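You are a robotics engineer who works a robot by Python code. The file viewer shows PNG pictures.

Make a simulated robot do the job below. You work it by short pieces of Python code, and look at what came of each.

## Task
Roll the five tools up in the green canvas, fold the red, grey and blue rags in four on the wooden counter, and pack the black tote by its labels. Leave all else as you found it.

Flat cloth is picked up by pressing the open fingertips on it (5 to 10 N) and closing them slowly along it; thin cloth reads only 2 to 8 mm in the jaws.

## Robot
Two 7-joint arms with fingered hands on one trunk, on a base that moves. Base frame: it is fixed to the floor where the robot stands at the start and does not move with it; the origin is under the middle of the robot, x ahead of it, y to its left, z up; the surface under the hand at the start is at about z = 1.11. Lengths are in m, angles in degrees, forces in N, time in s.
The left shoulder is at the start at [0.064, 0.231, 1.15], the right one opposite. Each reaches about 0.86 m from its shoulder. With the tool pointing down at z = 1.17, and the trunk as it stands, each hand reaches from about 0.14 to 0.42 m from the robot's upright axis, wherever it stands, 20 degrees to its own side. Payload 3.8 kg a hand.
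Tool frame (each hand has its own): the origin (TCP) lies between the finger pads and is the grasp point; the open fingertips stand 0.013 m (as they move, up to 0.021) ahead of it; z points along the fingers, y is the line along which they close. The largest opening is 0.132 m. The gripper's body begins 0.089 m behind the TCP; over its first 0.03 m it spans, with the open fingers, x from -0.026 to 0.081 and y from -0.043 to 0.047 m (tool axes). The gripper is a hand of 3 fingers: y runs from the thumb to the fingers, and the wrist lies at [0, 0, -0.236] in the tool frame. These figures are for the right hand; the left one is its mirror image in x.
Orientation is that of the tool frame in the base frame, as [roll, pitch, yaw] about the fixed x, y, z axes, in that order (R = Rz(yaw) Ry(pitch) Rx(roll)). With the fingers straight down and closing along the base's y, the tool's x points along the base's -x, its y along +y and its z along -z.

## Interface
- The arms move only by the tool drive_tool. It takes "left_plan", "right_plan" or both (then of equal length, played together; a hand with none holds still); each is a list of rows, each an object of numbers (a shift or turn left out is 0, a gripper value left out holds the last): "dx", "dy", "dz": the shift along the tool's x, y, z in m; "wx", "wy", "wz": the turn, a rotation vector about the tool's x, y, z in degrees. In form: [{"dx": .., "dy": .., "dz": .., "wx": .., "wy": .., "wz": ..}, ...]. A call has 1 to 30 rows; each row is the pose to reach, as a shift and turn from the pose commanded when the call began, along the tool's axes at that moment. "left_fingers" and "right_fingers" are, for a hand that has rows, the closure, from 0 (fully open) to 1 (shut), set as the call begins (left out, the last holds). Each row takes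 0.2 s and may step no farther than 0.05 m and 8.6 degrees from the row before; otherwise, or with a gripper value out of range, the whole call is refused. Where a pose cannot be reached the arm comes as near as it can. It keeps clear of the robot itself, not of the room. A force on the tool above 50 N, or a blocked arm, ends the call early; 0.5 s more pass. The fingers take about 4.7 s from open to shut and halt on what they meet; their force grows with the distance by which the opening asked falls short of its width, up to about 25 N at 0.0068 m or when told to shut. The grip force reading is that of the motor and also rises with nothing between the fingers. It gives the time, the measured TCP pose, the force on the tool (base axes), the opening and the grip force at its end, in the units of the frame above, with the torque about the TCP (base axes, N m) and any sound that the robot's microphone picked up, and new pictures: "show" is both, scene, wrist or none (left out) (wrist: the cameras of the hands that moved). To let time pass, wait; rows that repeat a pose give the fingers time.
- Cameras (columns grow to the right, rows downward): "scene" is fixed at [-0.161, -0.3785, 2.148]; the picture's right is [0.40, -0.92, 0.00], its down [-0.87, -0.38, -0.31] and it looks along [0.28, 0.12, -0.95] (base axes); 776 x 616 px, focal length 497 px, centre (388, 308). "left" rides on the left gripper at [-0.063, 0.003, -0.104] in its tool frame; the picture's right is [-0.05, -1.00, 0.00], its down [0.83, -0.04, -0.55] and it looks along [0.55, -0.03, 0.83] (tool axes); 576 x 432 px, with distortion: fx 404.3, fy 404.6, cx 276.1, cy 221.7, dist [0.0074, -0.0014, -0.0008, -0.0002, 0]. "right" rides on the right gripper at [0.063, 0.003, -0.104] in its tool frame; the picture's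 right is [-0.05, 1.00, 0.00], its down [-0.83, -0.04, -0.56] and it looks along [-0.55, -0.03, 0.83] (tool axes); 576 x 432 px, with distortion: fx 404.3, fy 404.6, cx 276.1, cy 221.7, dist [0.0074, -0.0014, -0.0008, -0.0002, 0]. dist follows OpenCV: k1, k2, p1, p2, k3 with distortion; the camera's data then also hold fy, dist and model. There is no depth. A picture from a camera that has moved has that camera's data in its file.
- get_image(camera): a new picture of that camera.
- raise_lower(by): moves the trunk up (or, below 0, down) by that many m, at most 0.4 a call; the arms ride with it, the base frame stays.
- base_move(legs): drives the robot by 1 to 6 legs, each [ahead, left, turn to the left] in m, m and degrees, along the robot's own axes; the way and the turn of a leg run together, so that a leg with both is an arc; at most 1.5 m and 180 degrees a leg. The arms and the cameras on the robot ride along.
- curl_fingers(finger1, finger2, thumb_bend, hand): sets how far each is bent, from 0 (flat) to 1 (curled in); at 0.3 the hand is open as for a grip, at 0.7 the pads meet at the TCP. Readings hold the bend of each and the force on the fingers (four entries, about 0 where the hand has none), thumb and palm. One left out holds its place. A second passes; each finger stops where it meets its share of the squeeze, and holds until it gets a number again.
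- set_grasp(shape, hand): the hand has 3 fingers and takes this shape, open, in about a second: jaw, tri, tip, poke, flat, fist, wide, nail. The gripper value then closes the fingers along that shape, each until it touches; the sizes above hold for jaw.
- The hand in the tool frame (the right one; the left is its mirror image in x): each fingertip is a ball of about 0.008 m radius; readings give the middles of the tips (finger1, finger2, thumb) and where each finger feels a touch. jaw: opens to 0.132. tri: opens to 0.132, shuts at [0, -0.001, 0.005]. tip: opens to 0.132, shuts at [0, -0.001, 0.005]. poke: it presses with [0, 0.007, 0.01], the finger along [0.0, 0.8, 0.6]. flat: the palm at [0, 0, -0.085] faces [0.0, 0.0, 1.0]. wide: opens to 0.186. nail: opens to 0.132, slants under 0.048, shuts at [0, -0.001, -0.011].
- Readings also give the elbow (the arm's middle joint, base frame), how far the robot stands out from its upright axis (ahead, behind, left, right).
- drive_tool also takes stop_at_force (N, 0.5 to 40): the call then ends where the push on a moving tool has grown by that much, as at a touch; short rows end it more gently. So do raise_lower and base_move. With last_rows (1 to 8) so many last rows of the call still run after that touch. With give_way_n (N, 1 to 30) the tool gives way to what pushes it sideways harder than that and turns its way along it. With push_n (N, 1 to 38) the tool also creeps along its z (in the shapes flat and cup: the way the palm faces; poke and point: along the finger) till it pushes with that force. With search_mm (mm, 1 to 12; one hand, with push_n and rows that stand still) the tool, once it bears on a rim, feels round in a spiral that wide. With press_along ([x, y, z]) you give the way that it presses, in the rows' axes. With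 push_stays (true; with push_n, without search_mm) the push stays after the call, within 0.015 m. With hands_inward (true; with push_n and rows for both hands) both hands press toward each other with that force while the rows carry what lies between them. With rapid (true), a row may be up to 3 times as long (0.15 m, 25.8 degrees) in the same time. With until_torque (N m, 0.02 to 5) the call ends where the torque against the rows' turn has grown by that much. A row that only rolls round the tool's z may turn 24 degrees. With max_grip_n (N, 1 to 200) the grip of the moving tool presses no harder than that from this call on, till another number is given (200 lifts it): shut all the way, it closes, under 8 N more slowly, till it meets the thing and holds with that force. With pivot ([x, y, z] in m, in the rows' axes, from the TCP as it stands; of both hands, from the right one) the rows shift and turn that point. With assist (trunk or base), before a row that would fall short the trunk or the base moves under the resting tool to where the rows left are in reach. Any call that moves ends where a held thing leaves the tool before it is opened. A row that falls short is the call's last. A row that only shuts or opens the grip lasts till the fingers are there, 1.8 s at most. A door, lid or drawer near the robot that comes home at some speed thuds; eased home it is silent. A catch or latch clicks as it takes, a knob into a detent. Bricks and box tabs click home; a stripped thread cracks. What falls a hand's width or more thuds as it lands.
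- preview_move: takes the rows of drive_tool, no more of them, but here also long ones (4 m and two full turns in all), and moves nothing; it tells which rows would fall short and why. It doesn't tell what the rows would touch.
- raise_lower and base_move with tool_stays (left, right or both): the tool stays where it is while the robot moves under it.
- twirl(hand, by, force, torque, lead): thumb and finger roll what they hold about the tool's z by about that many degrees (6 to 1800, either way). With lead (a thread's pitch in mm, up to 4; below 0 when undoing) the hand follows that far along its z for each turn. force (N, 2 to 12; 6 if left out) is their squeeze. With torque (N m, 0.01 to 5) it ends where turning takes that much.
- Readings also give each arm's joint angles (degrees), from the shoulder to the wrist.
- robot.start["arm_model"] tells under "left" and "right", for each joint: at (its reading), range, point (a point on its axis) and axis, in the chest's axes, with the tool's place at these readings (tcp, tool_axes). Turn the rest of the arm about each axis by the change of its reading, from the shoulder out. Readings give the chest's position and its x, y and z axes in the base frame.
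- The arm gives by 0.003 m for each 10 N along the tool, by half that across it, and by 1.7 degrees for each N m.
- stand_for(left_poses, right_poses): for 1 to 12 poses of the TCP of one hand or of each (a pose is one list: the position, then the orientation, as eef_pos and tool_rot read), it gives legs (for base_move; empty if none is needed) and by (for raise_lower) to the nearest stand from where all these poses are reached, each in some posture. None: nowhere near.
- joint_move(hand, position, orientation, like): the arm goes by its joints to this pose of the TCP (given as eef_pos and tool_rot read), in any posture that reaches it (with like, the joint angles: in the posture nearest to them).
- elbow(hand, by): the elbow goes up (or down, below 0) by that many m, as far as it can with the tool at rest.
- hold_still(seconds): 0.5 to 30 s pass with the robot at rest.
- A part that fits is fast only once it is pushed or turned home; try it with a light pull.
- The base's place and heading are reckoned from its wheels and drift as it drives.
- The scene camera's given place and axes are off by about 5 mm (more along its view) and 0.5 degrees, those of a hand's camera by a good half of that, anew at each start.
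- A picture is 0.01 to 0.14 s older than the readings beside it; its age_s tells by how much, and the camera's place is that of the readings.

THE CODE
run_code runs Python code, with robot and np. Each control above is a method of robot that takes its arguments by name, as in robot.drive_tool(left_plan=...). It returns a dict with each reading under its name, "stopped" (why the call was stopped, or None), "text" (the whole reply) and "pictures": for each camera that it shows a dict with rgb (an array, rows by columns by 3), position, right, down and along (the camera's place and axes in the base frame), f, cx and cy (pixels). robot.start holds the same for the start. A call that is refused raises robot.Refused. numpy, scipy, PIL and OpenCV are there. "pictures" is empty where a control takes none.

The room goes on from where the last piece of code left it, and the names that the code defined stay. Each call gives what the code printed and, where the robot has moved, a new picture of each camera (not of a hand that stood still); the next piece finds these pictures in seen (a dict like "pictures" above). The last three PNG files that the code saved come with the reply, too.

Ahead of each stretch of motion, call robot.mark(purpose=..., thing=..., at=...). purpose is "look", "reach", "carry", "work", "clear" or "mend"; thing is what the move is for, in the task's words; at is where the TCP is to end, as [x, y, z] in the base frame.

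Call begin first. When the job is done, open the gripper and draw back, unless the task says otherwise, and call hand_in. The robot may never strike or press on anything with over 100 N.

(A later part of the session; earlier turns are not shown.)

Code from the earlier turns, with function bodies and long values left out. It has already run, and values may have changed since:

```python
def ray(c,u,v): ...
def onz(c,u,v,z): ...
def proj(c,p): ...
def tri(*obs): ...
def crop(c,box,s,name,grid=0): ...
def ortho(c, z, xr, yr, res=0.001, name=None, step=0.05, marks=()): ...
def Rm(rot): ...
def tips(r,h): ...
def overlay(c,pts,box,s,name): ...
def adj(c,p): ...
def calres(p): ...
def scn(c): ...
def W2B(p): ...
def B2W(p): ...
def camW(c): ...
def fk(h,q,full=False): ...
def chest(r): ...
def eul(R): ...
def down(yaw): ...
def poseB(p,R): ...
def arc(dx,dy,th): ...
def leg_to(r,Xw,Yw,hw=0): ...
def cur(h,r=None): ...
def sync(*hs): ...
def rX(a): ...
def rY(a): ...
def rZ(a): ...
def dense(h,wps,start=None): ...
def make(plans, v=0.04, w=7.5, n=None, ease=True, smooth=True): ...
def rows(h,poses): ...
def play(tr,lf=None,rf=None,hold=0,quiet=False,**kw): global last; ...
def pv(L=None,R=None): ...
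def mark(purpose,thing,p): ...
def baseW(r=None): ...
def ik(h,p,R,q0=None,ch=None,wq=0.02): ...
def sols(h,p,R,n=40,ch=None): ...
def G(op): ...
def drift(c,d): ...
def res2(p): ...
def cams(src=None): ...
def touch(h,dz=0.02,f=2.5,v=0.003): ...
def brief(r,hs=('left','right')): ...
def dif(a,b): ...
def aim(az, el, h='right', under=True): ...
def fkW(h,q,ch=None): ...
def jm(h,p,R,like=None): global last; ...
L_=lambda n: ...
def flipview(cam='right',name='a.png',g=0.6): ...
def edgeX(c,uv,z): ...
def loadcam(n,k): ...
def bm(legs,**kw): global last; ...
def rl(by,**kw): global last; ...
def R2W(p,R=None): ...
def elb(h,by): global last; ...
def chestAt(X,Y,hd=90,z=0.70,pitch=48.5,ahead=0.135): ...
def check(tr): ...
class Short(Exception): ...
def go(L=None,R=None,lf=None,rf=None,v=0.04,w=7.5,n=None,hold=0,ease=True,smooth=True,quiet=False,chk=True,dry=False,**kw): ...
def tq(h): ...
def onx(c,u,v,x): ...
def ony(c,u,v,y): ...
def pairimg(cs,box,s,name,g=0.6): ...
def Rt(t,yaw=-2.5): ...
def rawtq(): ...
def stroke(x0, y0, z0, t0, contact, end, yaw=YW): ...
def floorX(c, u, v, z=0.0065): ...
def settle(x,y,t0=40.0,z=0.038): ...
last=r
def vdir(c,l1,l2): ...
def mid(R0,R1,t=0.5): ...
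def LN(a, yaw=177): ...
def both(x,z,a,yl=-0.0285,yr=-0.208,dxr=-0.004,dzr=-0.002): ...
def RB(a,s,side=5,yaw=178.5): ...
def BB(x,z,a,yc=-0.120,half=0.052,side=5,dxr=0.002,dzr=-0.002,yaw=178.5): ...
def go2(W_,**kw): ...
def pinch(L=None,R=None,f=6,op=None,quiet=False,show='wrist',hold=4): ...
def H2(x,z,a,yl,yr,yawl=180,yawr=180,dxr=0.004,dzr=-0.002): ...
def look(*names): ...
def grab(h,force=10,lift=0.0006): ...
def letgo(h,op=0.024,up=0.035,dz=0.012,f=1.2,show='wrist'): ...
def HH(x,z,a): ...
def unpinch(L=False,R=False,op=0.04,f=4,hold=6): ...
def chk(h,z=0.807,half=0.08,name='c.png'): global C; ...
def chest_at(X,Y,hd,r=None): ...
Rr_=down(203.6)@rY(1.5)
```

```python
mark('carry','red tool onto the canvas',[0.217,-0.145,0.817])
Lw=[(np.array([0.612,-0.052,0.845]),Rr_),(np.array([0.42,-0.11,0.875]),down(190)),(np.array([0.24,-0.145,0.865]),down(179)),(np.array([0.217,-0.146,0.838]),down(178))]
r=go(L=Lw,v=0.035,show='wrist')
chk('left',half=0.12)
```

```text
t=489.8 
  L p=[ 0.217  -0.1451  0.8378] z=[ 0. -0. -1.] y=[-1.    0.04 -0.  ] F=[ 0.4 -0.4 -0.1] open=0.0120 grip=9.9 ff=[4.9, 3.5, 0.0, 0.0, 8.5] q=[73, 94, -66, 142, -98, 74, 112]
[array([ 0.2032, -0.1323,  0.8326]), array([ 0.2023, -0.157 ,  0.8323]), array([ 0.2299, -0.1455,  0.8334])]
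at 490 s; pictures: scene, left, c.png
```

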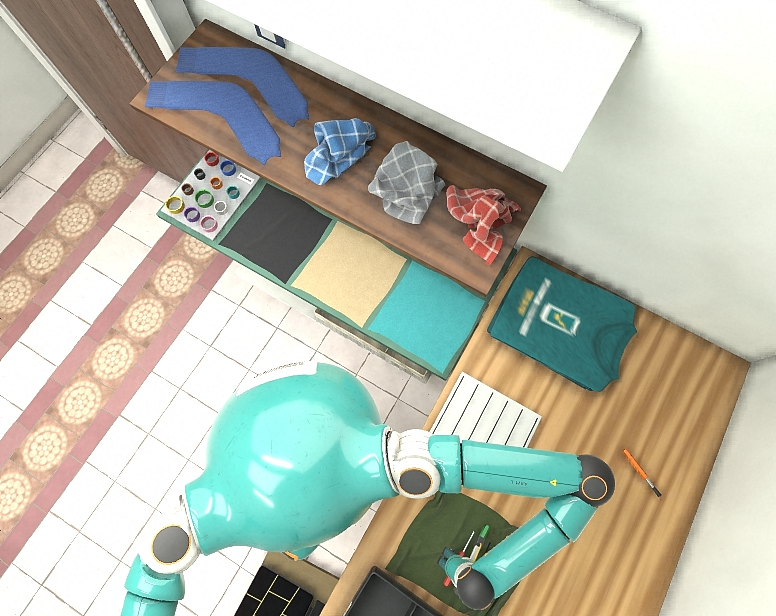

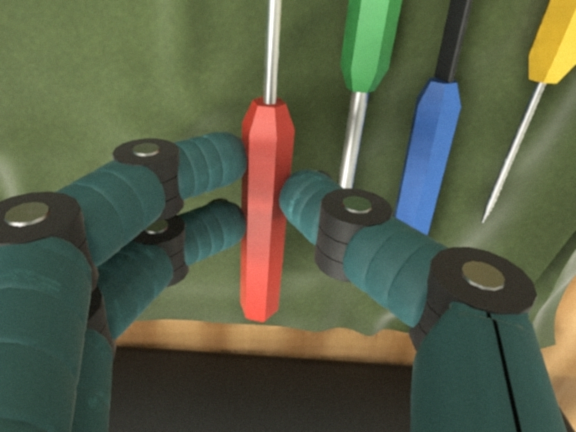

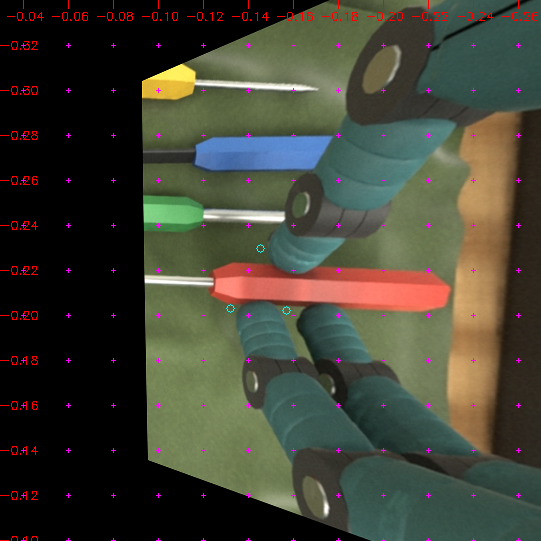

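```python
r=go(L=[np.array([0.214,-0.1455,0.820])],v=0.01,quiet=True)
r=letgo('left',op=0.02,show='none')
mark('reach','orange brush',[0.515,0.289,0.814])
Ro=down(244)
r=go(L=[(np.array([0.27,-0.09,0.875]),down(188)),(np.array([0.43,0.17,0.88]),down(228)),(np.array([0.508,0.283,0.868]),Ro),(np.array([0.513,0.289,0.845]),Ro)],lf=G(0.032),v=0.04,show='wrist')
chk('left')
```

```text
t=492.2 STOPPED: stopped in row 4 (left hand): the force on the tool changed by as much as was asked; the commanded pose now li 
  L p=[ 0.2139 -0.1452  0.8141] z=[ 0. -0. -1.] y=[-1.    0.04 -0.  ] F=[ 0.2 -0.1  1.6] open=0.0107 grip=9.4 ff=[4.3, 4.4, 0.0, 0.0, 8.4] q=[70, 91, -67, 141, -103, 73, 113]
down at [ 0.2139 -0.1452  0.8141]
t=494.7 
  L p=[ 0.2142 -0.1452  0.8486] z=[-0.  0. -1.] y=[-1.    0.04  0.  ] F=[ 0.1 -0.3  0.3] open=0.0215 grip=0.2 ff=[0.1, 0.1, 0.0, 0.1, 0.0] q=[73, 94, -64, 143, -96, 75, 112]
t=498.1 
  L p=[0.5135 0.2887 0.8445] z=[ 0. -0. -1.] y=[-0.44 -0.9   0.  ] F=[ 0.3 -0.2  0.3] open=0.0325 grip=0.1 ff=[0.1, 0.1, 0.0, 0.0, 0.0] q=[64, 110, -106, 53, -30, 62, 48]
[array([0.4922, 0.2726, 0.8398]), array([0.5138, 0.2621, 0.839 ]), array([0.524 , 0.3104, 0.8398])]
at 498 s; pictures: scene, left, c.png
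```

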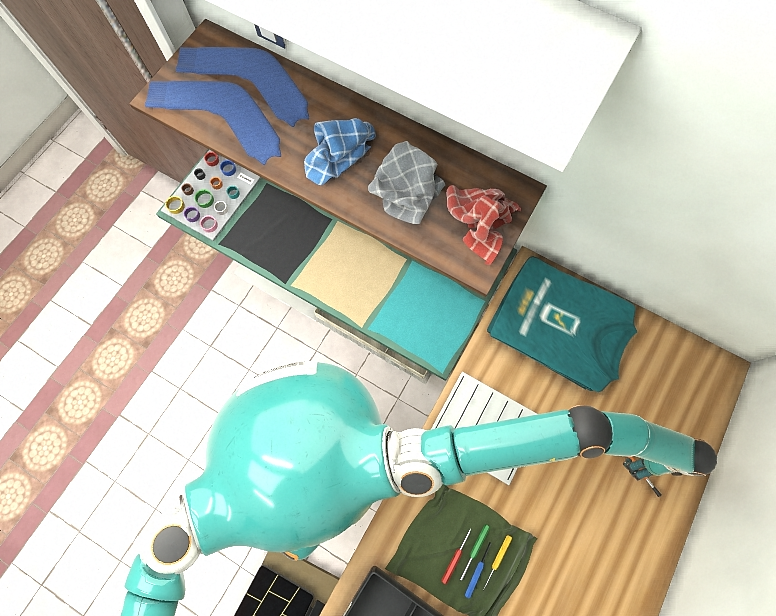

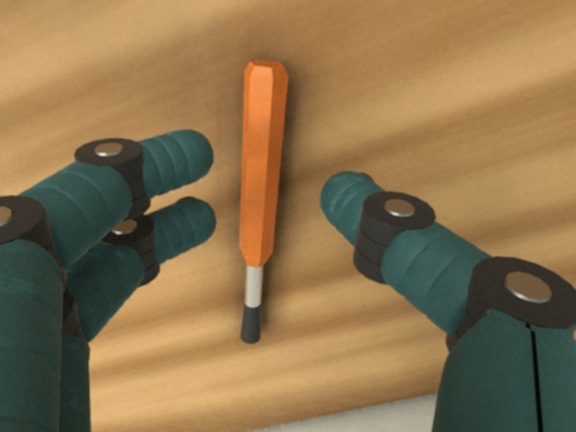

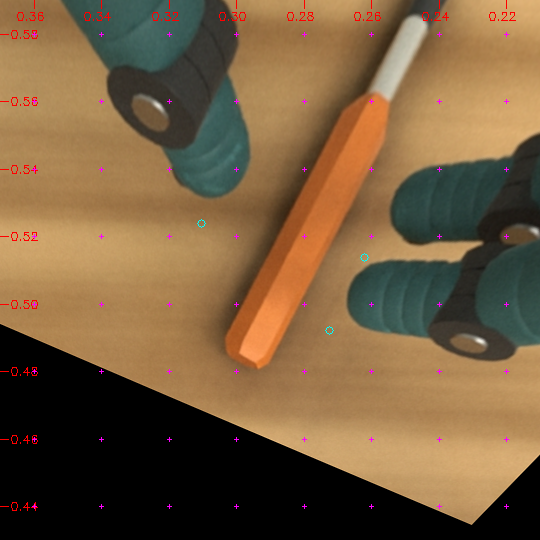

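```python
r=go(L=[(np.array([0.5225,0.279,0.832]),down(243)),(np.array([0.5225,0.2785,0.8175]),down(243))],lf=G(0.028),v=0.012,quiet=True)
r=grab('left')
assert 0.008<r['left_opening']<0.014
mark('carry','orange brush onto the canvas',[0.187,-0.07,0.817])
r=go(L=[(np.array([0.515,0.27,0.85]),down(241)),(np.array([0.33,0.06,0.89]),down(200))],v=0.04,quiet=True)
r=bm([leg_to(last,-0.265,-0.115,0)],tool_stays='left')
C=look()
```

```text
t=500.4 STOPPED: stopped in row 3 (left hand): the force on the tool changed by as much as was asked; the commanded pose now li 
  L p=[0.5234 0.2782 0.8137] z=[ 0. -0. -1.] y=[-0.46 -0.89  0.  ] F=[ 0.2 -0.4  0.5] open=0.0275 grip=0.1 ff=[0.1, 0.0, 0.0, 0.0, 0.3] q=[62, 105, -106, 49, -27, 60, 46]
touch z 0.8137
t=502.3 
  L p=[0.5233 0.2785 0.8142] z=[ 0. -0. -1.] y=[-0.46 -0.89  0.  ] F=[ 0.2 -0.4  0.3] open=0.0120 grip=9.8 ff=[3.9, 4.0, 0.0, 0.1, 7.9] q=[62, 105, -106, 49, -27, 60, 46]
t=511.6 
  L p=[0.3283 0.0671 0.8898] z=[ 0. -0. -1.] y=[-0.94 -0.35 -0.  ] F=[ 0.3 -0.1  0.1] open=0.0120 grip=9.5 ff=[4.0, 4.0, 0.0, 0.0, 8.0] q=[96, 50, -64, 76, -95, 93, 66]
  R p=[ 0.2582 -0.225   0.9287] z=[ 0.  0. -1.] y=[-1.   -0.04 -0.  ] F=[ 0.1  0.7 -1.4] open=0.0300 grip=0.0 ff=[0.0, 0.0, 0.0, 0.1, 0.0] q=[106, 53, -73, 94, 95, -90, -117]
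base (array([-0.2637, -0.1147]), np.float64(0.4692754071996319)) elbows [0.1  0.26 1.11] [ 0.1  -0.48  1.16] [0.65, 0.28, 0.44, 0.44]
at 512 s; pictures: scene, right, left
```

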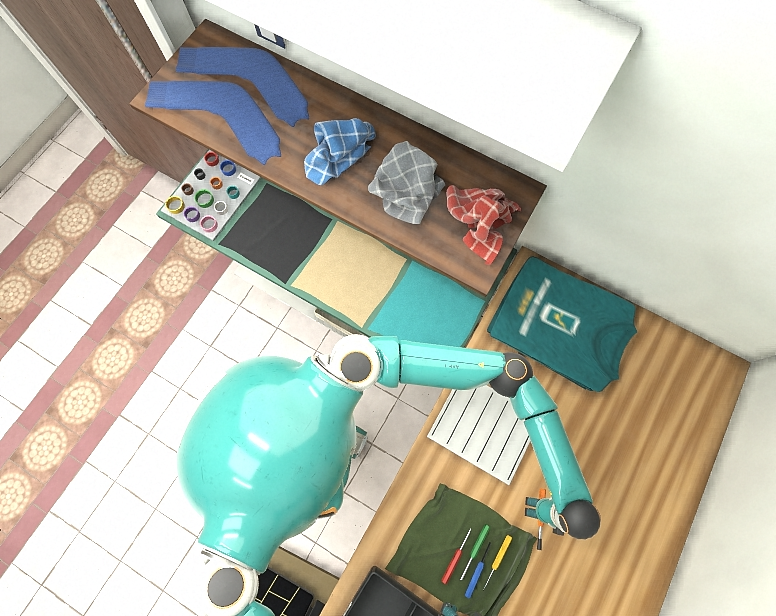

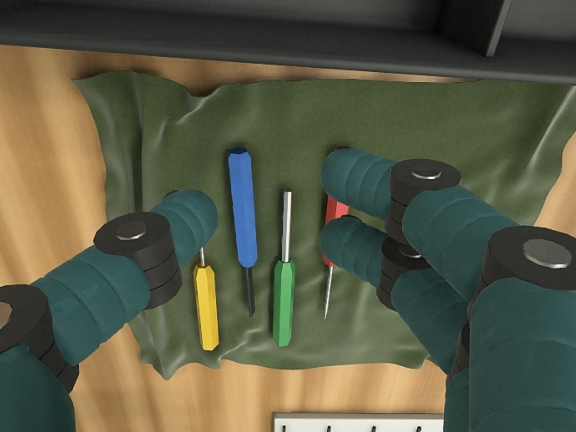

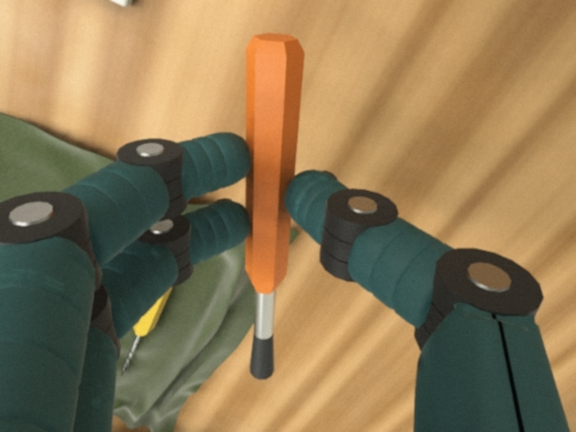

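```python
r=go(L=[(np.array([0.22,-0.04,0.875]),down(183)),(np.array([0.186,-0.069,0.838]),down(178))],v=0.03,show='wrist')
chk('left',half=0.12)
C=look()
ortho(C['scene'],0.807,(0.06,0.40),(-0.26,0.04),0.0005,'a.png',step=0.02)
_=ortho(C['right'],0.807,(0.06,0.40),(-0.26,0.04),0.0005,'b.png',step=0.02)
```

```text
t=513.9 
  L p=[ 0.1858 -0.0693  0.8377] z=[-0. -0. -1.] y=[-1.    0.04  0.  ] F=[ 0.4 -0.1  0.1] open=0.0110 grip=9.8 ff=[4.1, 4.6, 0.0, 0.0, 8.4] q=[92, 41, -68, 104, -100, 91, 78]
[array([ 0.1733, -0.0567,  0.8326]), array([ 0.1719, -0.0803,  0.8325]), array([ 0.2003, -0.0698,  0.8339])]
at 514 s; pictures: scene, left, c.png, a.png, b.png
```

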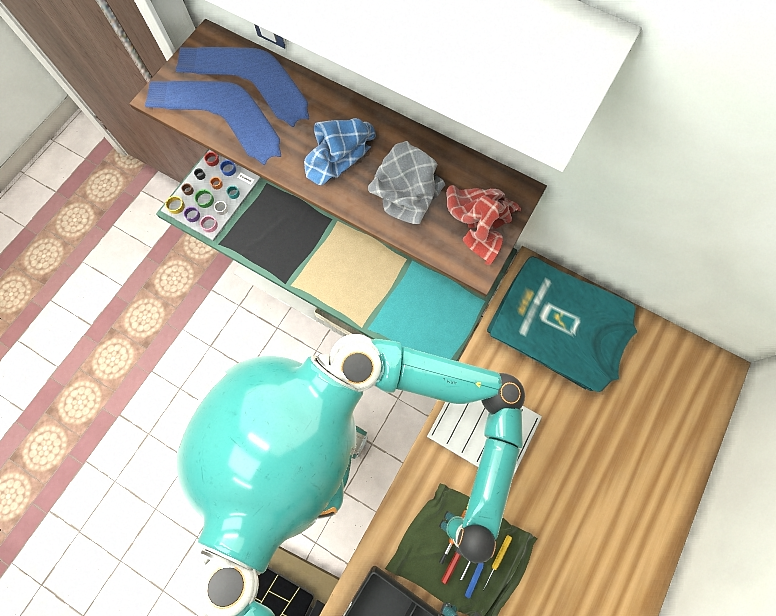

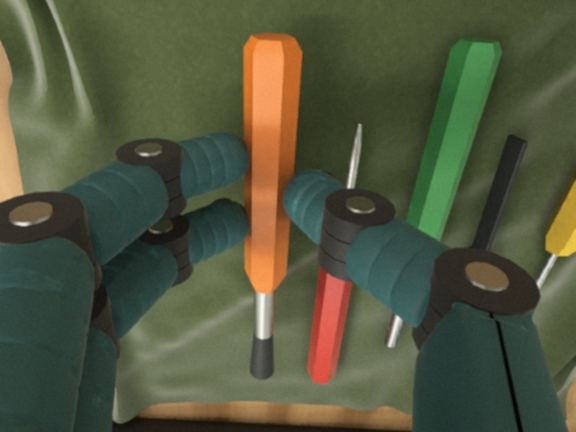

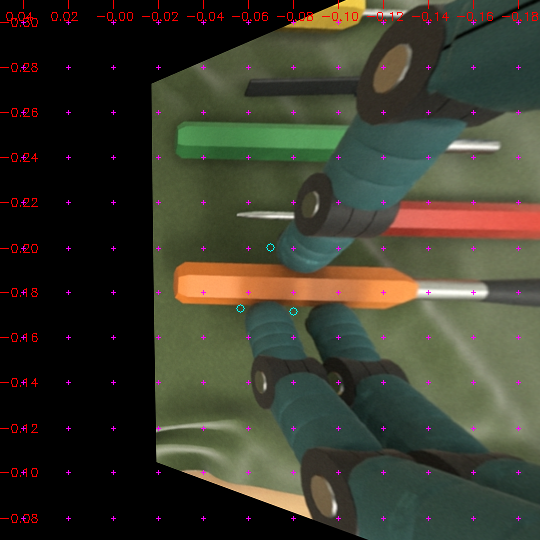

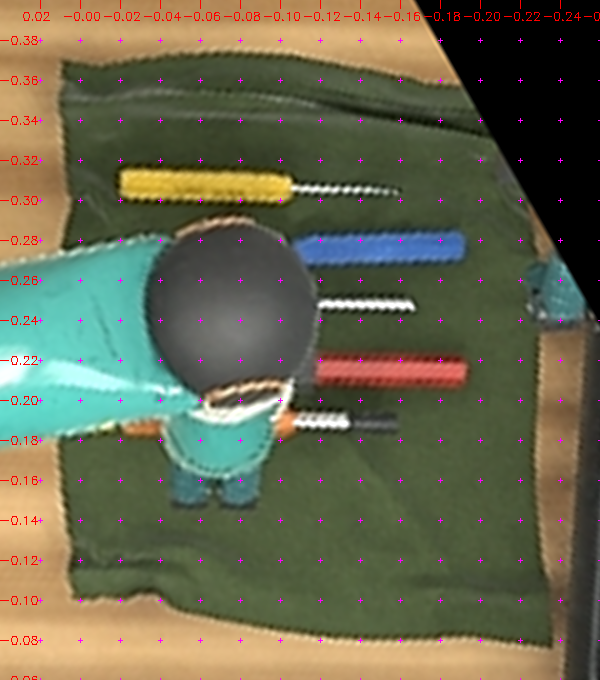

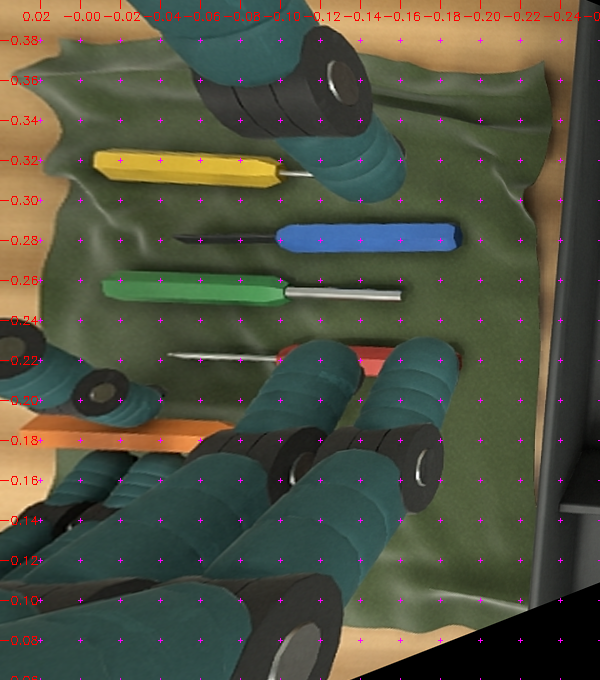

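```python
r=go(L=[np.array([0.184,-0.069,0.820])],v=0.01,quiet=True)
r=letgo('left',op=0.02,show='none')
mark('reach','far edge of the green canvas',[0.345,-0.208,0.85])
r=go(L=[(np.array([0.27,-0.03,0.872]),down(179)),(np.array([0.348,-0.012,0.855]),down(180))],R=[(np.array([0.30,-0.215,0.90]),down(178)),(np.array([0.345,-0.208,0.855]),down(176))],lf=G(0.022),rf=G(0.022),v=0.028,show='wrist')
C=cams(r['pictures'])
for h in('left','right'):
    p,R=cur(h); T=[(p+R@np.array(t)).round(4) for t in r[h+'_fingertips']]; print(T)
    _=ortho(C[h],0.803,(0.26,0.42),(-0.26,0.04),0.0004,h+'.png',step=0.02,marks=T)
```

```text
t=516.2 STOPPED: stopped in row 4 (left hand): the force on the tool changed by as much as was asked; the commanded pose now li 
  L p=[ 0.1844 -0.0692  0.8136] z=[-0. -0. -1.] y=[-1.    0.04  0.  ] F=[0.4 0.  0.6] open=0.0110 grip=10.1 ff=[4.3, 4.8, 0.1, 0.0, 8.6] q=[90, 40, -70, 103, -103, 90, 78]
down at [ 0.1844 -0.0692  0.8136]
t=519.1 
  L p=[ 0.1842 -0.0688  0.8479] z=[-0. -0. -1.] y=[-1.    0.04  0.  ] F=[ 0.4 -0.1  0.1] open=0.0200 grip=0.0 ff=[0.0, 0.0, 0.0, 0.1, 0.0] q=[93, 42, -67, 104, -99, 92, 79]
t=521.1 
  L p=[ 0.3473 -0.0122  0.8555] z=[-0. -0. -1.] y=[-1.  0.  0.] F=[ 0.2 -0.1  0.4] open=0.0215 grip=0.1 ff=[0.0, 0.0, 0.0, 0.0, 0.0] q=[98, 36, -66, 63, -98, 90, 46]
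  R p=[ 0.3448 -0.2085  0.855 ] z=[-0.  0. -1.] y=[-1.    0.07  0.  ] F=[ 0.3  0.9 -1.5] open=0.0215 grip=0.1 ff=[0.0, 0.0, 0.1, 0.0, 0.1] q=[102, 38, -75, 65, 89, -85, -128]
[array([ 0.3275, -0.0004,  0.8509]), array([ 0.3277, -0.0238,  0.8506]), array([ 0.3675, -0.0125,  0.8519])]
[array([ 0.3263, -0.2191,  0.8488]), array([ 0.3264, -0.1955,  0.8495]), array([ 0.3645, -0.2103,  0.8509])]
at 521 s; pictures: scene, right, left, left.png, right.png
```

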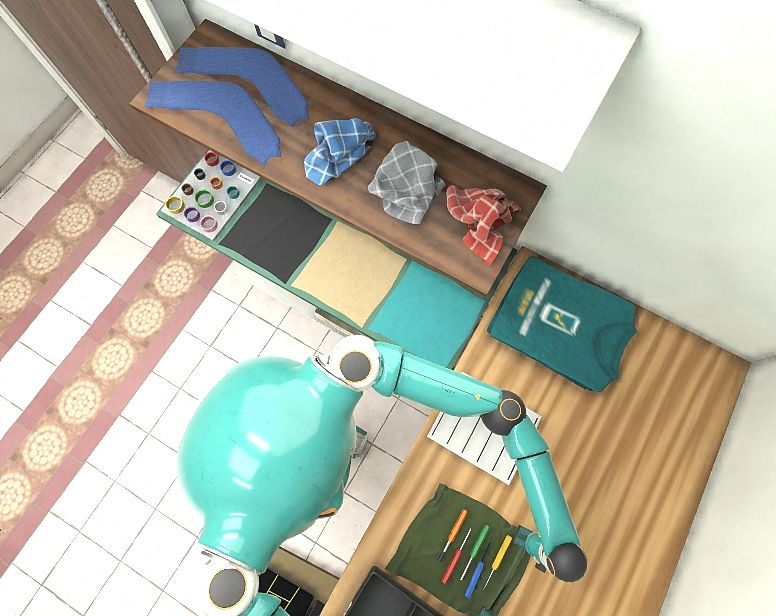

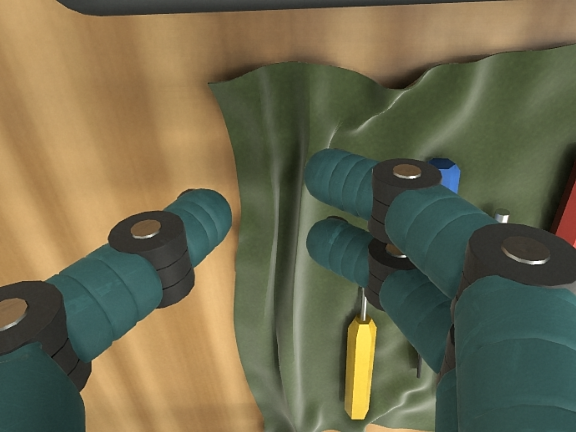

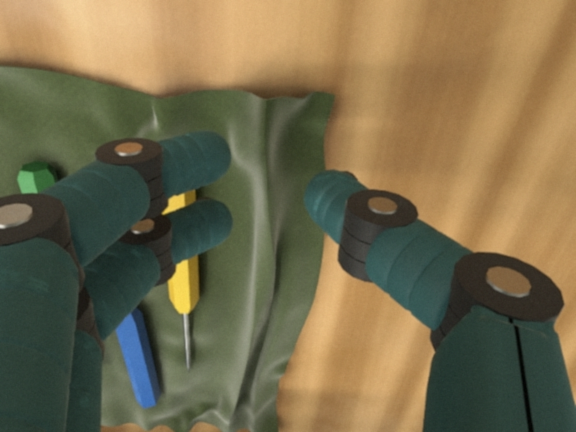

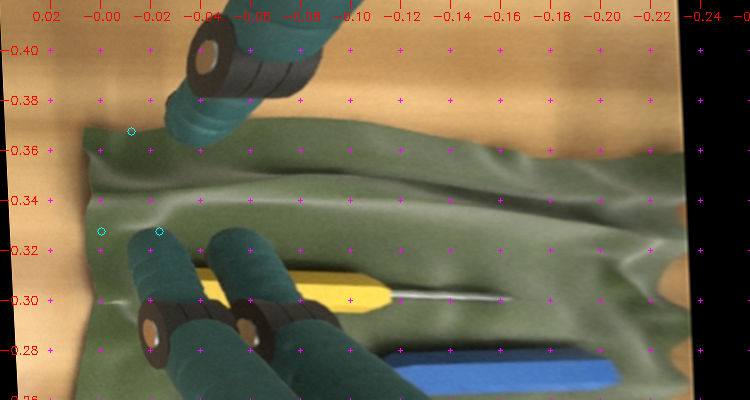

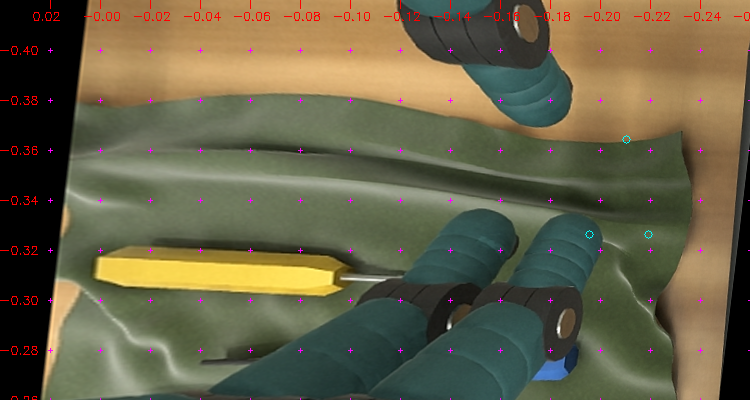

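```python
mark('work','far edge of the green canvas',[0.361,-0.21,0.813])
PL=np.array([0.3645,-0.0145,0.817]); PR=np.array([0.3605,-0.21,0.815])
r=go(L=[(PL+[-0.002,0,0.012],LN(-3,180)),(PL,LN(-3,180))],R=[(PR+[-0.002,0,0.012],LN(-3,179)),(PR,LN(-3,179))],v=0.02,quiet=True)
r=pinch(True,True,f=7,hold=4)
```

```text
pressed {'left': np.float64(0.8125), 'right': np.float64(0.8108)} {'left': 8.3, 'right': 10.2}
t=526.3 
  L p=[ 0.3633 -0.0153  0.8135] z=[-0.05 -0.   -1.  ] y=[-1.    0.01  0.05] F=[-0.7 -0.2  6.7] open=0.0000 grip=25.2 ff=[0.0, 0.0, 0.1, 0.1, 0.0] q=[97, 28, -68, 47, -98, 88, 37]
  R p=[ 0.3601 -0.209   0.8103] z=[-0.05  0.   -1.  ] y=[-1.    0.02  0.05] F=[-1.   0.4  6.8] open=0.0000 grip=25.1 ff=[0.0, 0.0, 0.1, 0.0, 0.0] q=[99, 31, -75, 50, 89, -84, -139]
at 526 s; pictures: scene, right, left
```

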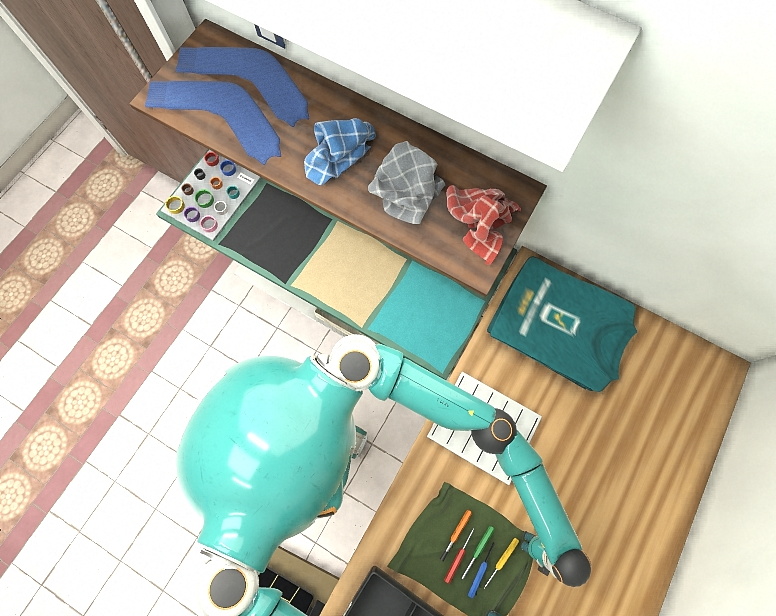

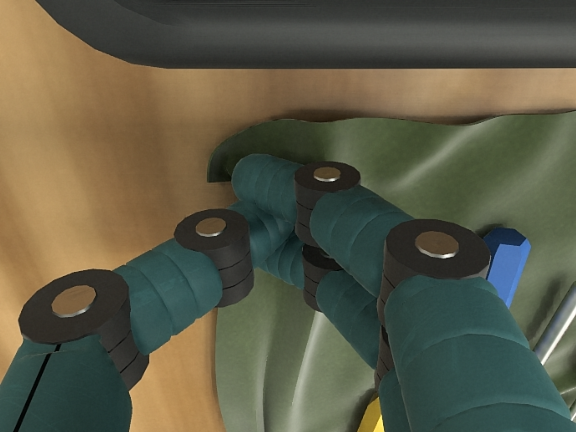

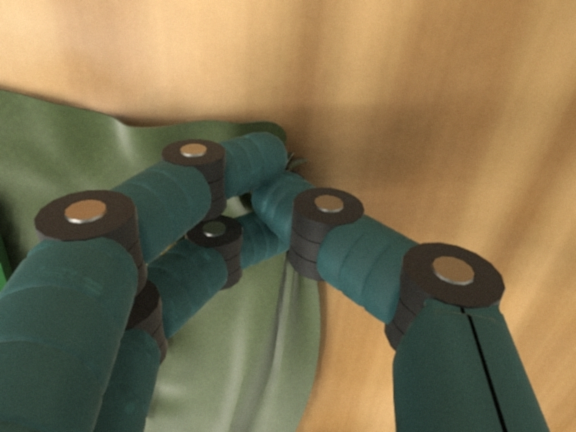

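```python
def E2(x,z,a,yl=-0.0155,yr=-0.209): return H2(x,z,a,yl,yr,180,179,dxr=-0.003)
r=go2([E2(0.36,0.826,0),E2(0.345,0.845,8)],v=0.008,show='wrist')
```

```text
t=528.2 
  L p=[ 0.3454 -0.0146  0.8425] z=[ 0.14  0.   -0.99] y=[-0.99  0.   -0.14] F=[ 0.5 -0.2  0.1] open=0.0000 grip=22.7 ff=[0.0, 0.0, 0.0, 0.1, 0.0] q=[95, 40, -68, 75, -104, 84, 54]
  R p=[ 0.3421 -0.2109  0.8404] z=[ 0.14 -0.   -0.99] y=[-0.99  0.02 -0.14] F=[ 0.4  0.4 -1.4] open=0.0000 grip=3.4 ff=[0.0, 0.0, 0.0, 0.1, 0.0] q=[99, 43, -76, 77, 81, -80, -122]
at 529 s; pictures: scene, right, left
```

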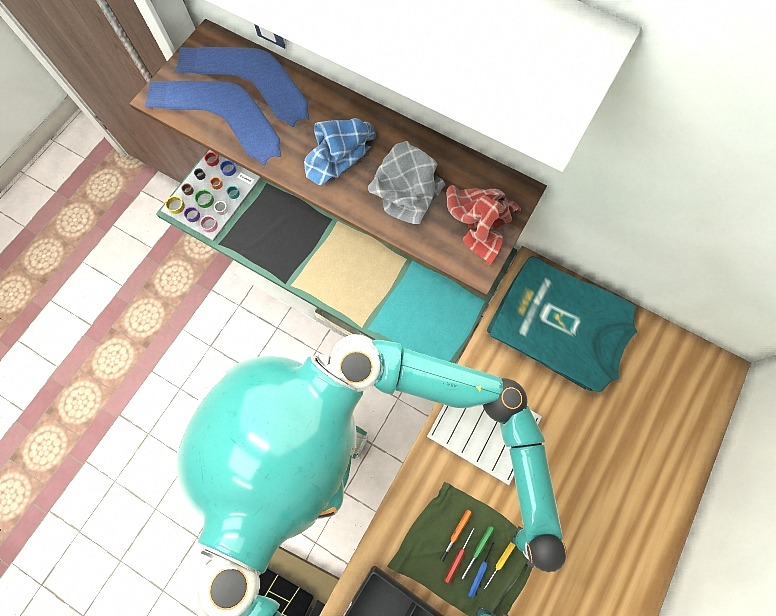

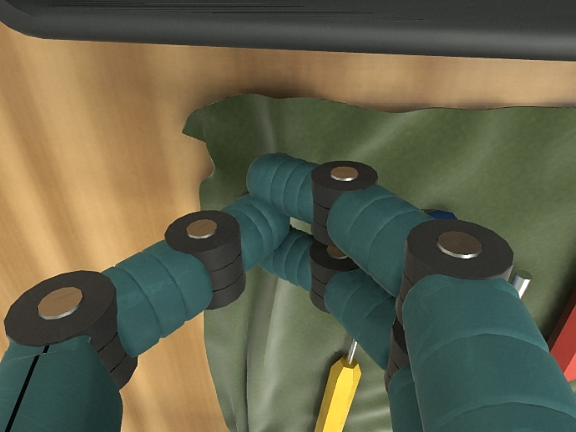

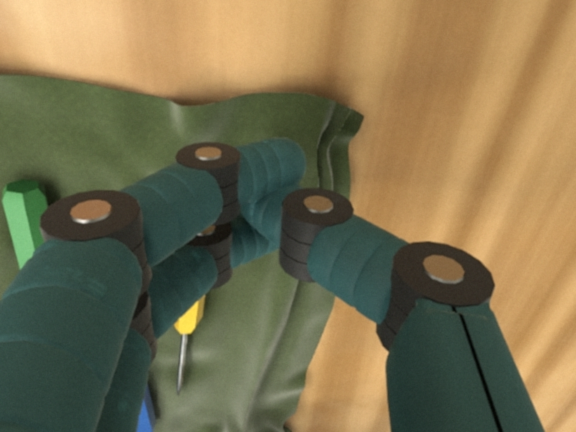

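```python
mark('mend','far edge of the green canvas',[0.352,-0.21,0.83])
r=go2([E2(0.352,0.842,0)],lf=G(0.027),rf=G(0.027),n=3,hold=5,show='wrist'); sync()
C=cams(r['pictures'])
for h in('left','right'):
    p,R=cur(h); T=[(p+R@np.array(t)).round(4) for t in r[h+'_fingertips']]; print(T)
    _=ortho(C[h],0.803,(0.28,0.42),(-0.26,0.04),0.0004,h+'.png',step=0.02,marks=T)
```

```text
t=531.2 
  L p=[ 0.3525 -0.0148  0.8398] z=[ 0.01  0.   -1.  ] y=[-1.    0.   -0.01] F=[ 0.3 -0.2  0.3] open=0.0265 grip=0.0 ff=[0.0, 0.0, 0.0, 0.0, 0.0] q=[98, 34, -68, 60, -98, 88, 45]
  R p=[ 0.3489 -0.2104  0.8372] z=[ 0.  0. -1.] y=[-1.    0.02 -0.  ] F=[ 0.3  0.4 -1.8] open=0.0265 grip=0.0 ff=[0.0, 0.0, 0.0, 0.0, 0.0] q=[100, 37, -74, 63, 87, -84, -131]
[array([ 0.3306, -0.0037,  0.8352]), array([ 0.3308, -0.0269,  0.8343]), array([ 0.3758, -0.0148,  0.8357])]
[array([ 0.3267, -0.2214,  0.8317]), array([ 0.3278, -0.1974,  0.8313]), array([ 0.3717, -0.211 ,  0.8342])]
at 531 s; pictures: scene, right, left, left.png, right.png
```

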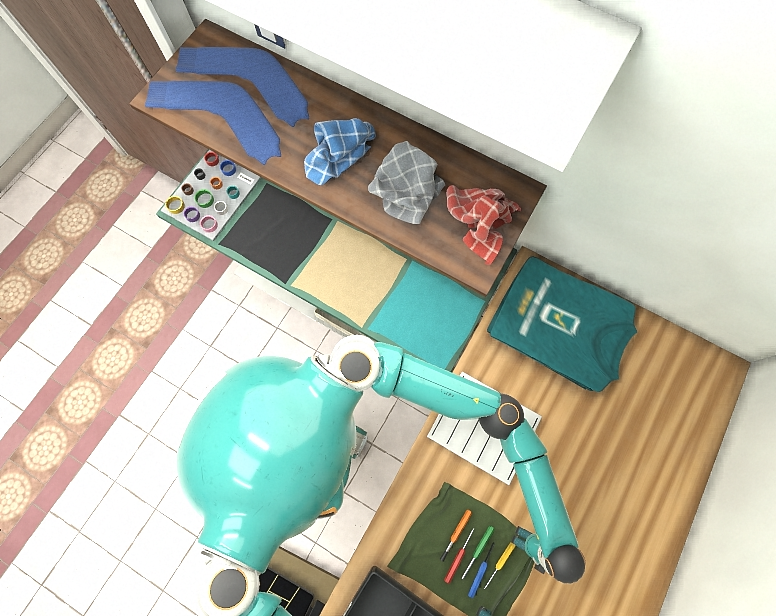

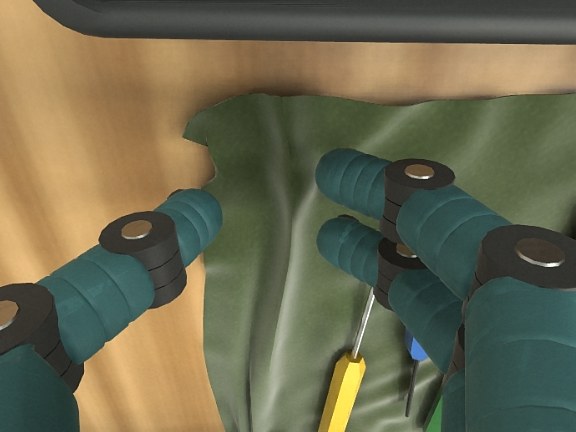

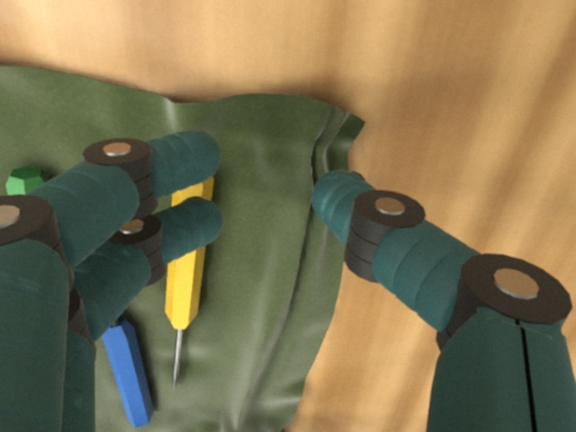

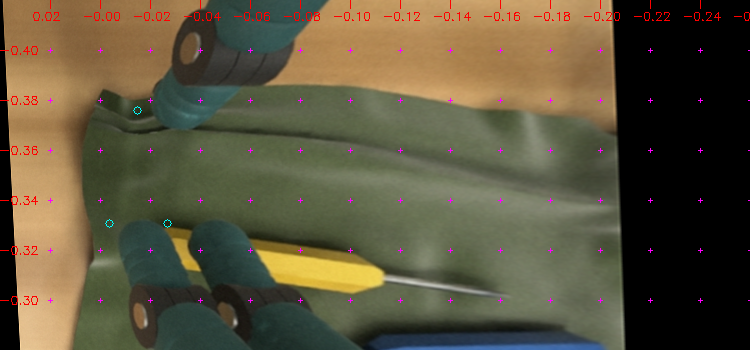

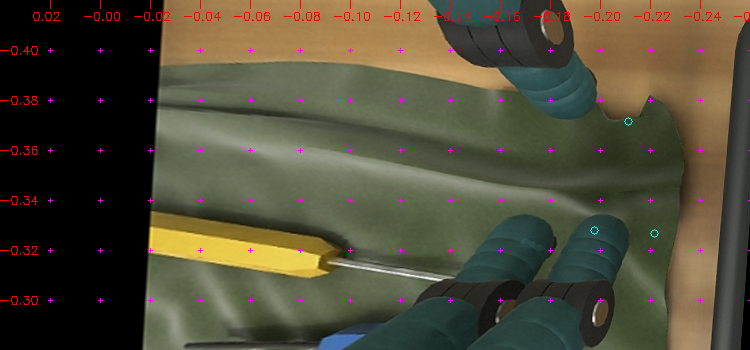

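```python
PL=np.array([0.358,-0.013,0.817]); PR=np.array([0.346,-0.206,0.815])
r=go(L=[(PL+[0,0,0.012],LN(-1,180)),(PL,LN(-1,180))],R=[(PR+[0,0,0.012],LN(-1,179)),(PR,LN(-1,179))],lf=G(0.023),v=0.012,quiet=True)
r=pinch(True,True,f=7,hold=4)
```

```text
pressed {'left': np.float64(0.8124), 'right': np.float64(0.811)} {'left': 8.7, 'right': 7.6}
t=536.3 
  L p=[ 0.358  -0.0136  0.8131] z=[-0.02 -0.01 -1.  ] y=[-1.    0.    0.02] F=[ 0.4 -0.3  6.7] open=0.0000 grip=24.5 ff=[0.0, 0.0, 0.1, 0.0, 0.1] q=[96, 32, -68, 54, -98, 86, 41]
  R p=[ 0.3464 -0.2053  0.8113] z=[-0.02 -0.   -1.  ] y=[-1.    0.02  0.02] F=[0.9 0.5 6.8] open=0.0000 grip=24.9 ff=[0.0, 0.0, 0.1, 0.0, 0.1] q=[98, 34, -75, 60, 86, -83, -133]
at 536 s; pictures: scene, right, left
```

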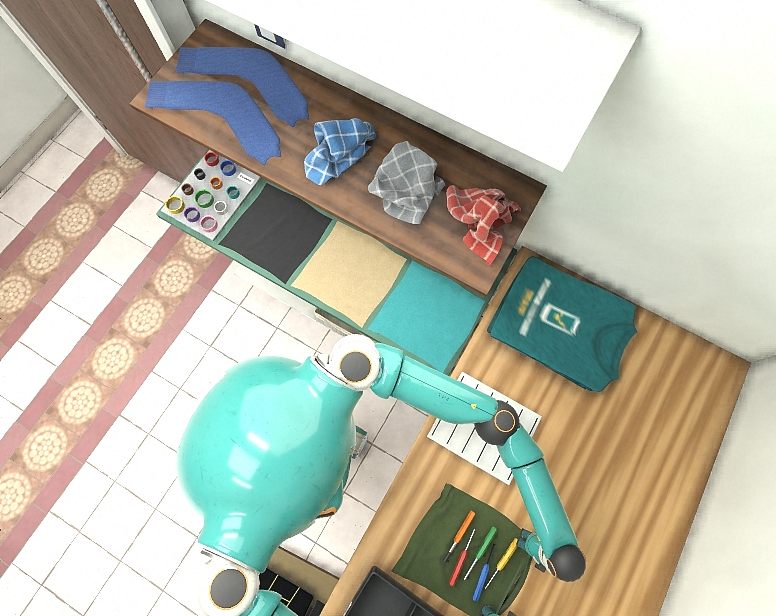

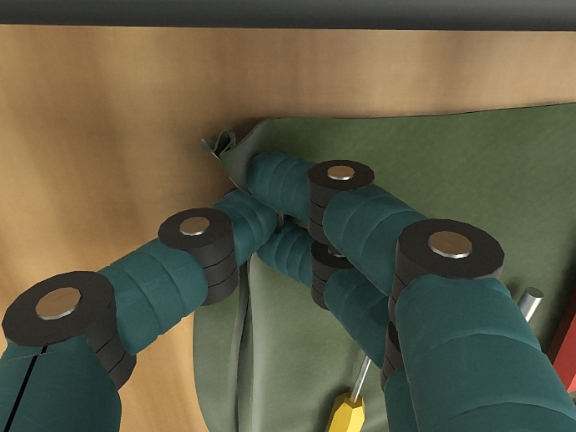

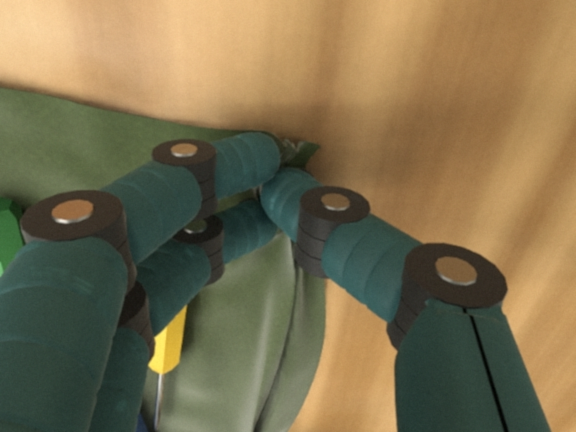

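```python
def E2(x,z,a): return H2(x,z,a,-0.0135,-0.2055,179,178,dxr=-0.011)
mark('work','green canvas, edge over the tools',[0.245,-0.205,0.83])
r=go2([E2(0.354,0.826,2),E2(0.335,0.843,10),E2(0.31,0.848,20)],v=0.007,show='wrist')
```

```text
t=538.9 
  L p=[ 0.3096 -0.0133  0.8465] z=[ 0.34 -0.01 -0.94] y=[-0.94  0.02 -0.34] F=[ 0.3 -1.7  0.3] open=0.0000 grip=24.9 ff=[0.0, 0.1, 0.0, 0.1, 0.0] q=[92, 48, -70, 99, -116, 80, 70]
  R p=[ 0.2983 -0.2061  0.8431] z=[ 0.34 -0.02 -0.94] y=[-0.94  0.03 -0.34] F=[ 0.3  1.6 -1.5] open=0.0000 grip=24.6 ff=[0.0, 0.0, 0.1, 0.0, 0.0] q=[97, 49, -77, 101, 65, -78, -101]
at 539 s; pictures: scene, right, left
```

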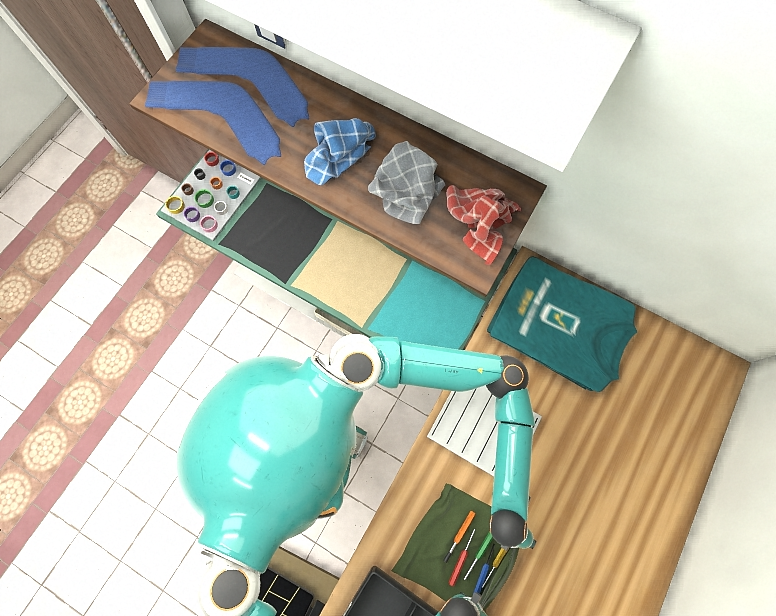

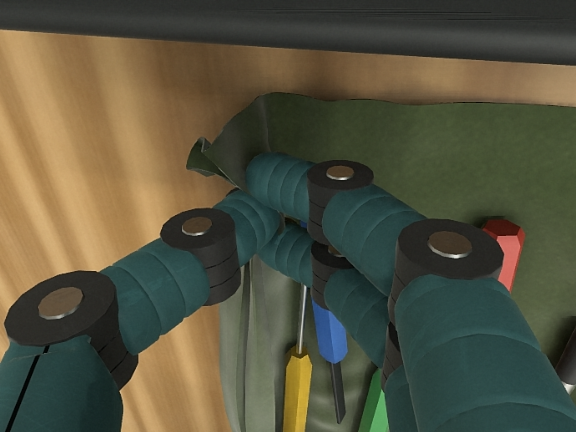

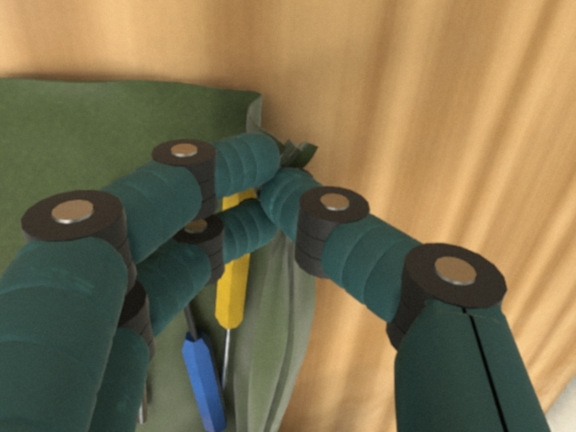

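```python
r=go2([E2(0.28,0.844,30),E2(0.25,0.834,36)],v=0.006,show='wrist')
C=look('scene'); _=ortho(C['scene'],0.81,(0.06,0.36),(-0.26,0.04),0.0005,'a.png',step=0.02)
```

```text
t=541.7 
  L p=[ 0.2503 -0.0131  0.8327] z=[ 0.58 -0.02 -0.81] y=[-0.81  0.02 -0.58] F=[ 0.1 -1.9  0.1] open=0.0000 grip=25.3 ff=[0.1, 0.0, 0.0, 0.0, 0.1] q=[85, 52, -75, 122, -142, 84, 91]
  R p=[ 0.2385 -0.2051  0.8294] z=[ 0.58 -0.02 -0.81] y=[-0.81  0.03 -0.58] F=[-0.1  1.4 -2. ] open=0.0000 grip=25.0 ff=[0.1, 0.0, 0.0, 0.0, 0.1] q=[93, 51, -84, 123, 40, -85, -78]
at 542 s; pictures: scene, right, left, a.png
```

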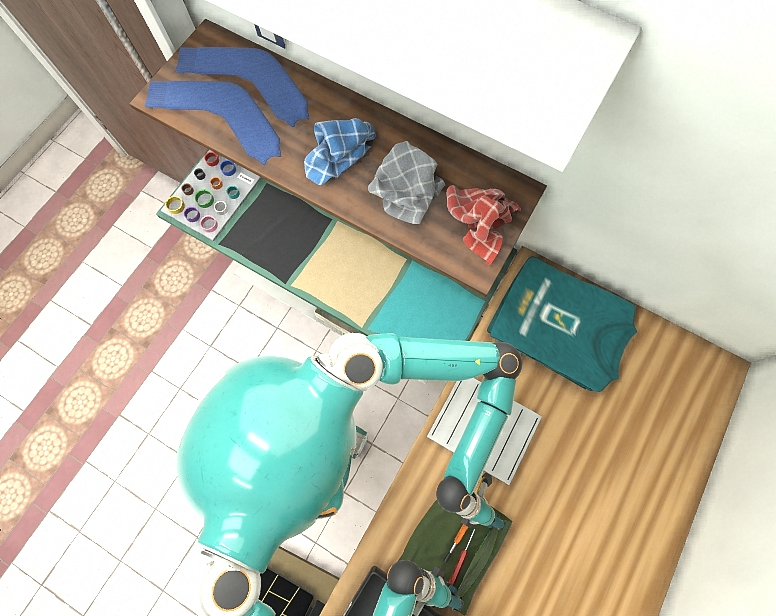

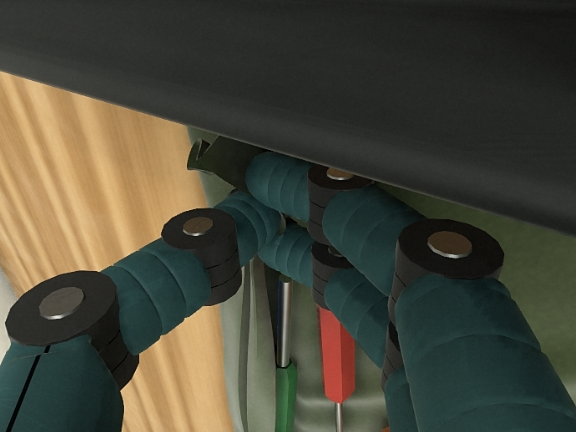

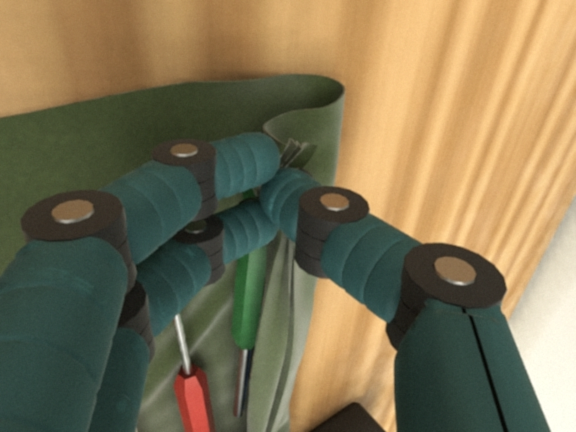

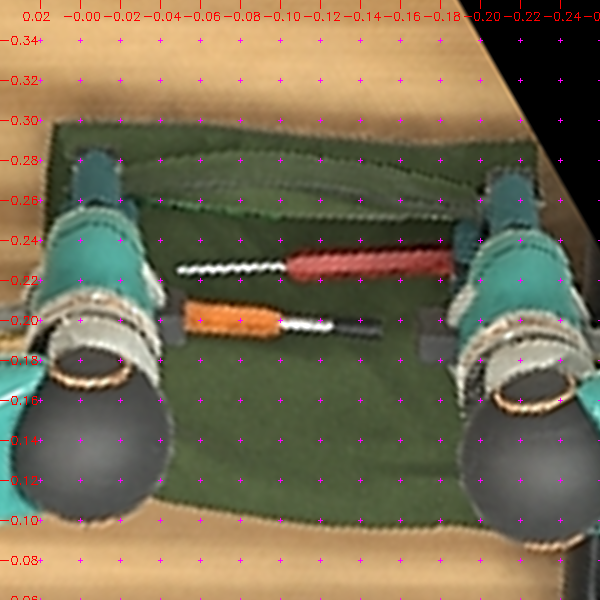

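```python
mark('clear','green canvas',[0.22,-0.205,0.87])
r=go2([E2(0.249,0.842,33)],lf=G(0.018),rf=G(0.018),n=3,hold=2,quiet=True)
r=go2([E2(0.228,0.868,25)],v=0.012,quiet=True)
mark('reach','near edge of the green canvas',[0.125,-0.205,0.85])
r=go(L=[(np.array([0.18,-0.015,0.875]),LN(10,178)),(np.array([0.148,-0.018,0.862]),down(176))],R=[(np.array([0.165,-0.205,0.875]),LN(10,178)),(np.array([0.128,-0.2,0.862]),down(178))],lf=G(0.034),rf=G(0.034),v=0.02,show='wrist'); sync()
C=cams(r['pictures'])
for h in('left','right'):
    p,R=cur(h); T=[(p+R@np.array(t)).round(4) for t in r[h+'_fingertips']]; print(T)
    _=ortho(C[h],0.803,(0.07,0.33),(-0.26,0.04),0.0005,h+'.png',step=0.02,marks=T)
```

```text
t=545.9 
  L p=[ 0.148  -0.0168  0.8615] z=[-0.  0. -1.] y=[-1.    0.07  0.  ] F=[0.6 0.3 0.3] open=0.0328 grip=0.0 ff=[0.1, 0.0, 0.1, 0.0, 0.0] q=[91, 52, -66, 118, -96, 92, 80]
  R p=[ 0.1273 -0.1993  0.8599] z=[-0. -0. -1.] y=[-1.    0.04  0.  ] F=[ 0.1  0.8 -1.3] open=0.0338 grip=0.0 ff=[0.0, 0.0, 0.0, 0.1, 0.1] q=[96, 53, -73, 122, 85, -88, -88]
[array([ 0.1238, -0.0032,  0.8564]), array([ 0.1226, -0.0274,  0.8567]), array([ 0.174 , -0.0185,  0.8575])]
[array([ 0.1016, -0.2102,  0.8548]), array([ 0.1027, -0.1864,  0.8547]), array([ 0.1527, -0.1994,  0.8557])]
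at 546 s; pictures: scene, right, left, left.png, right.png
```

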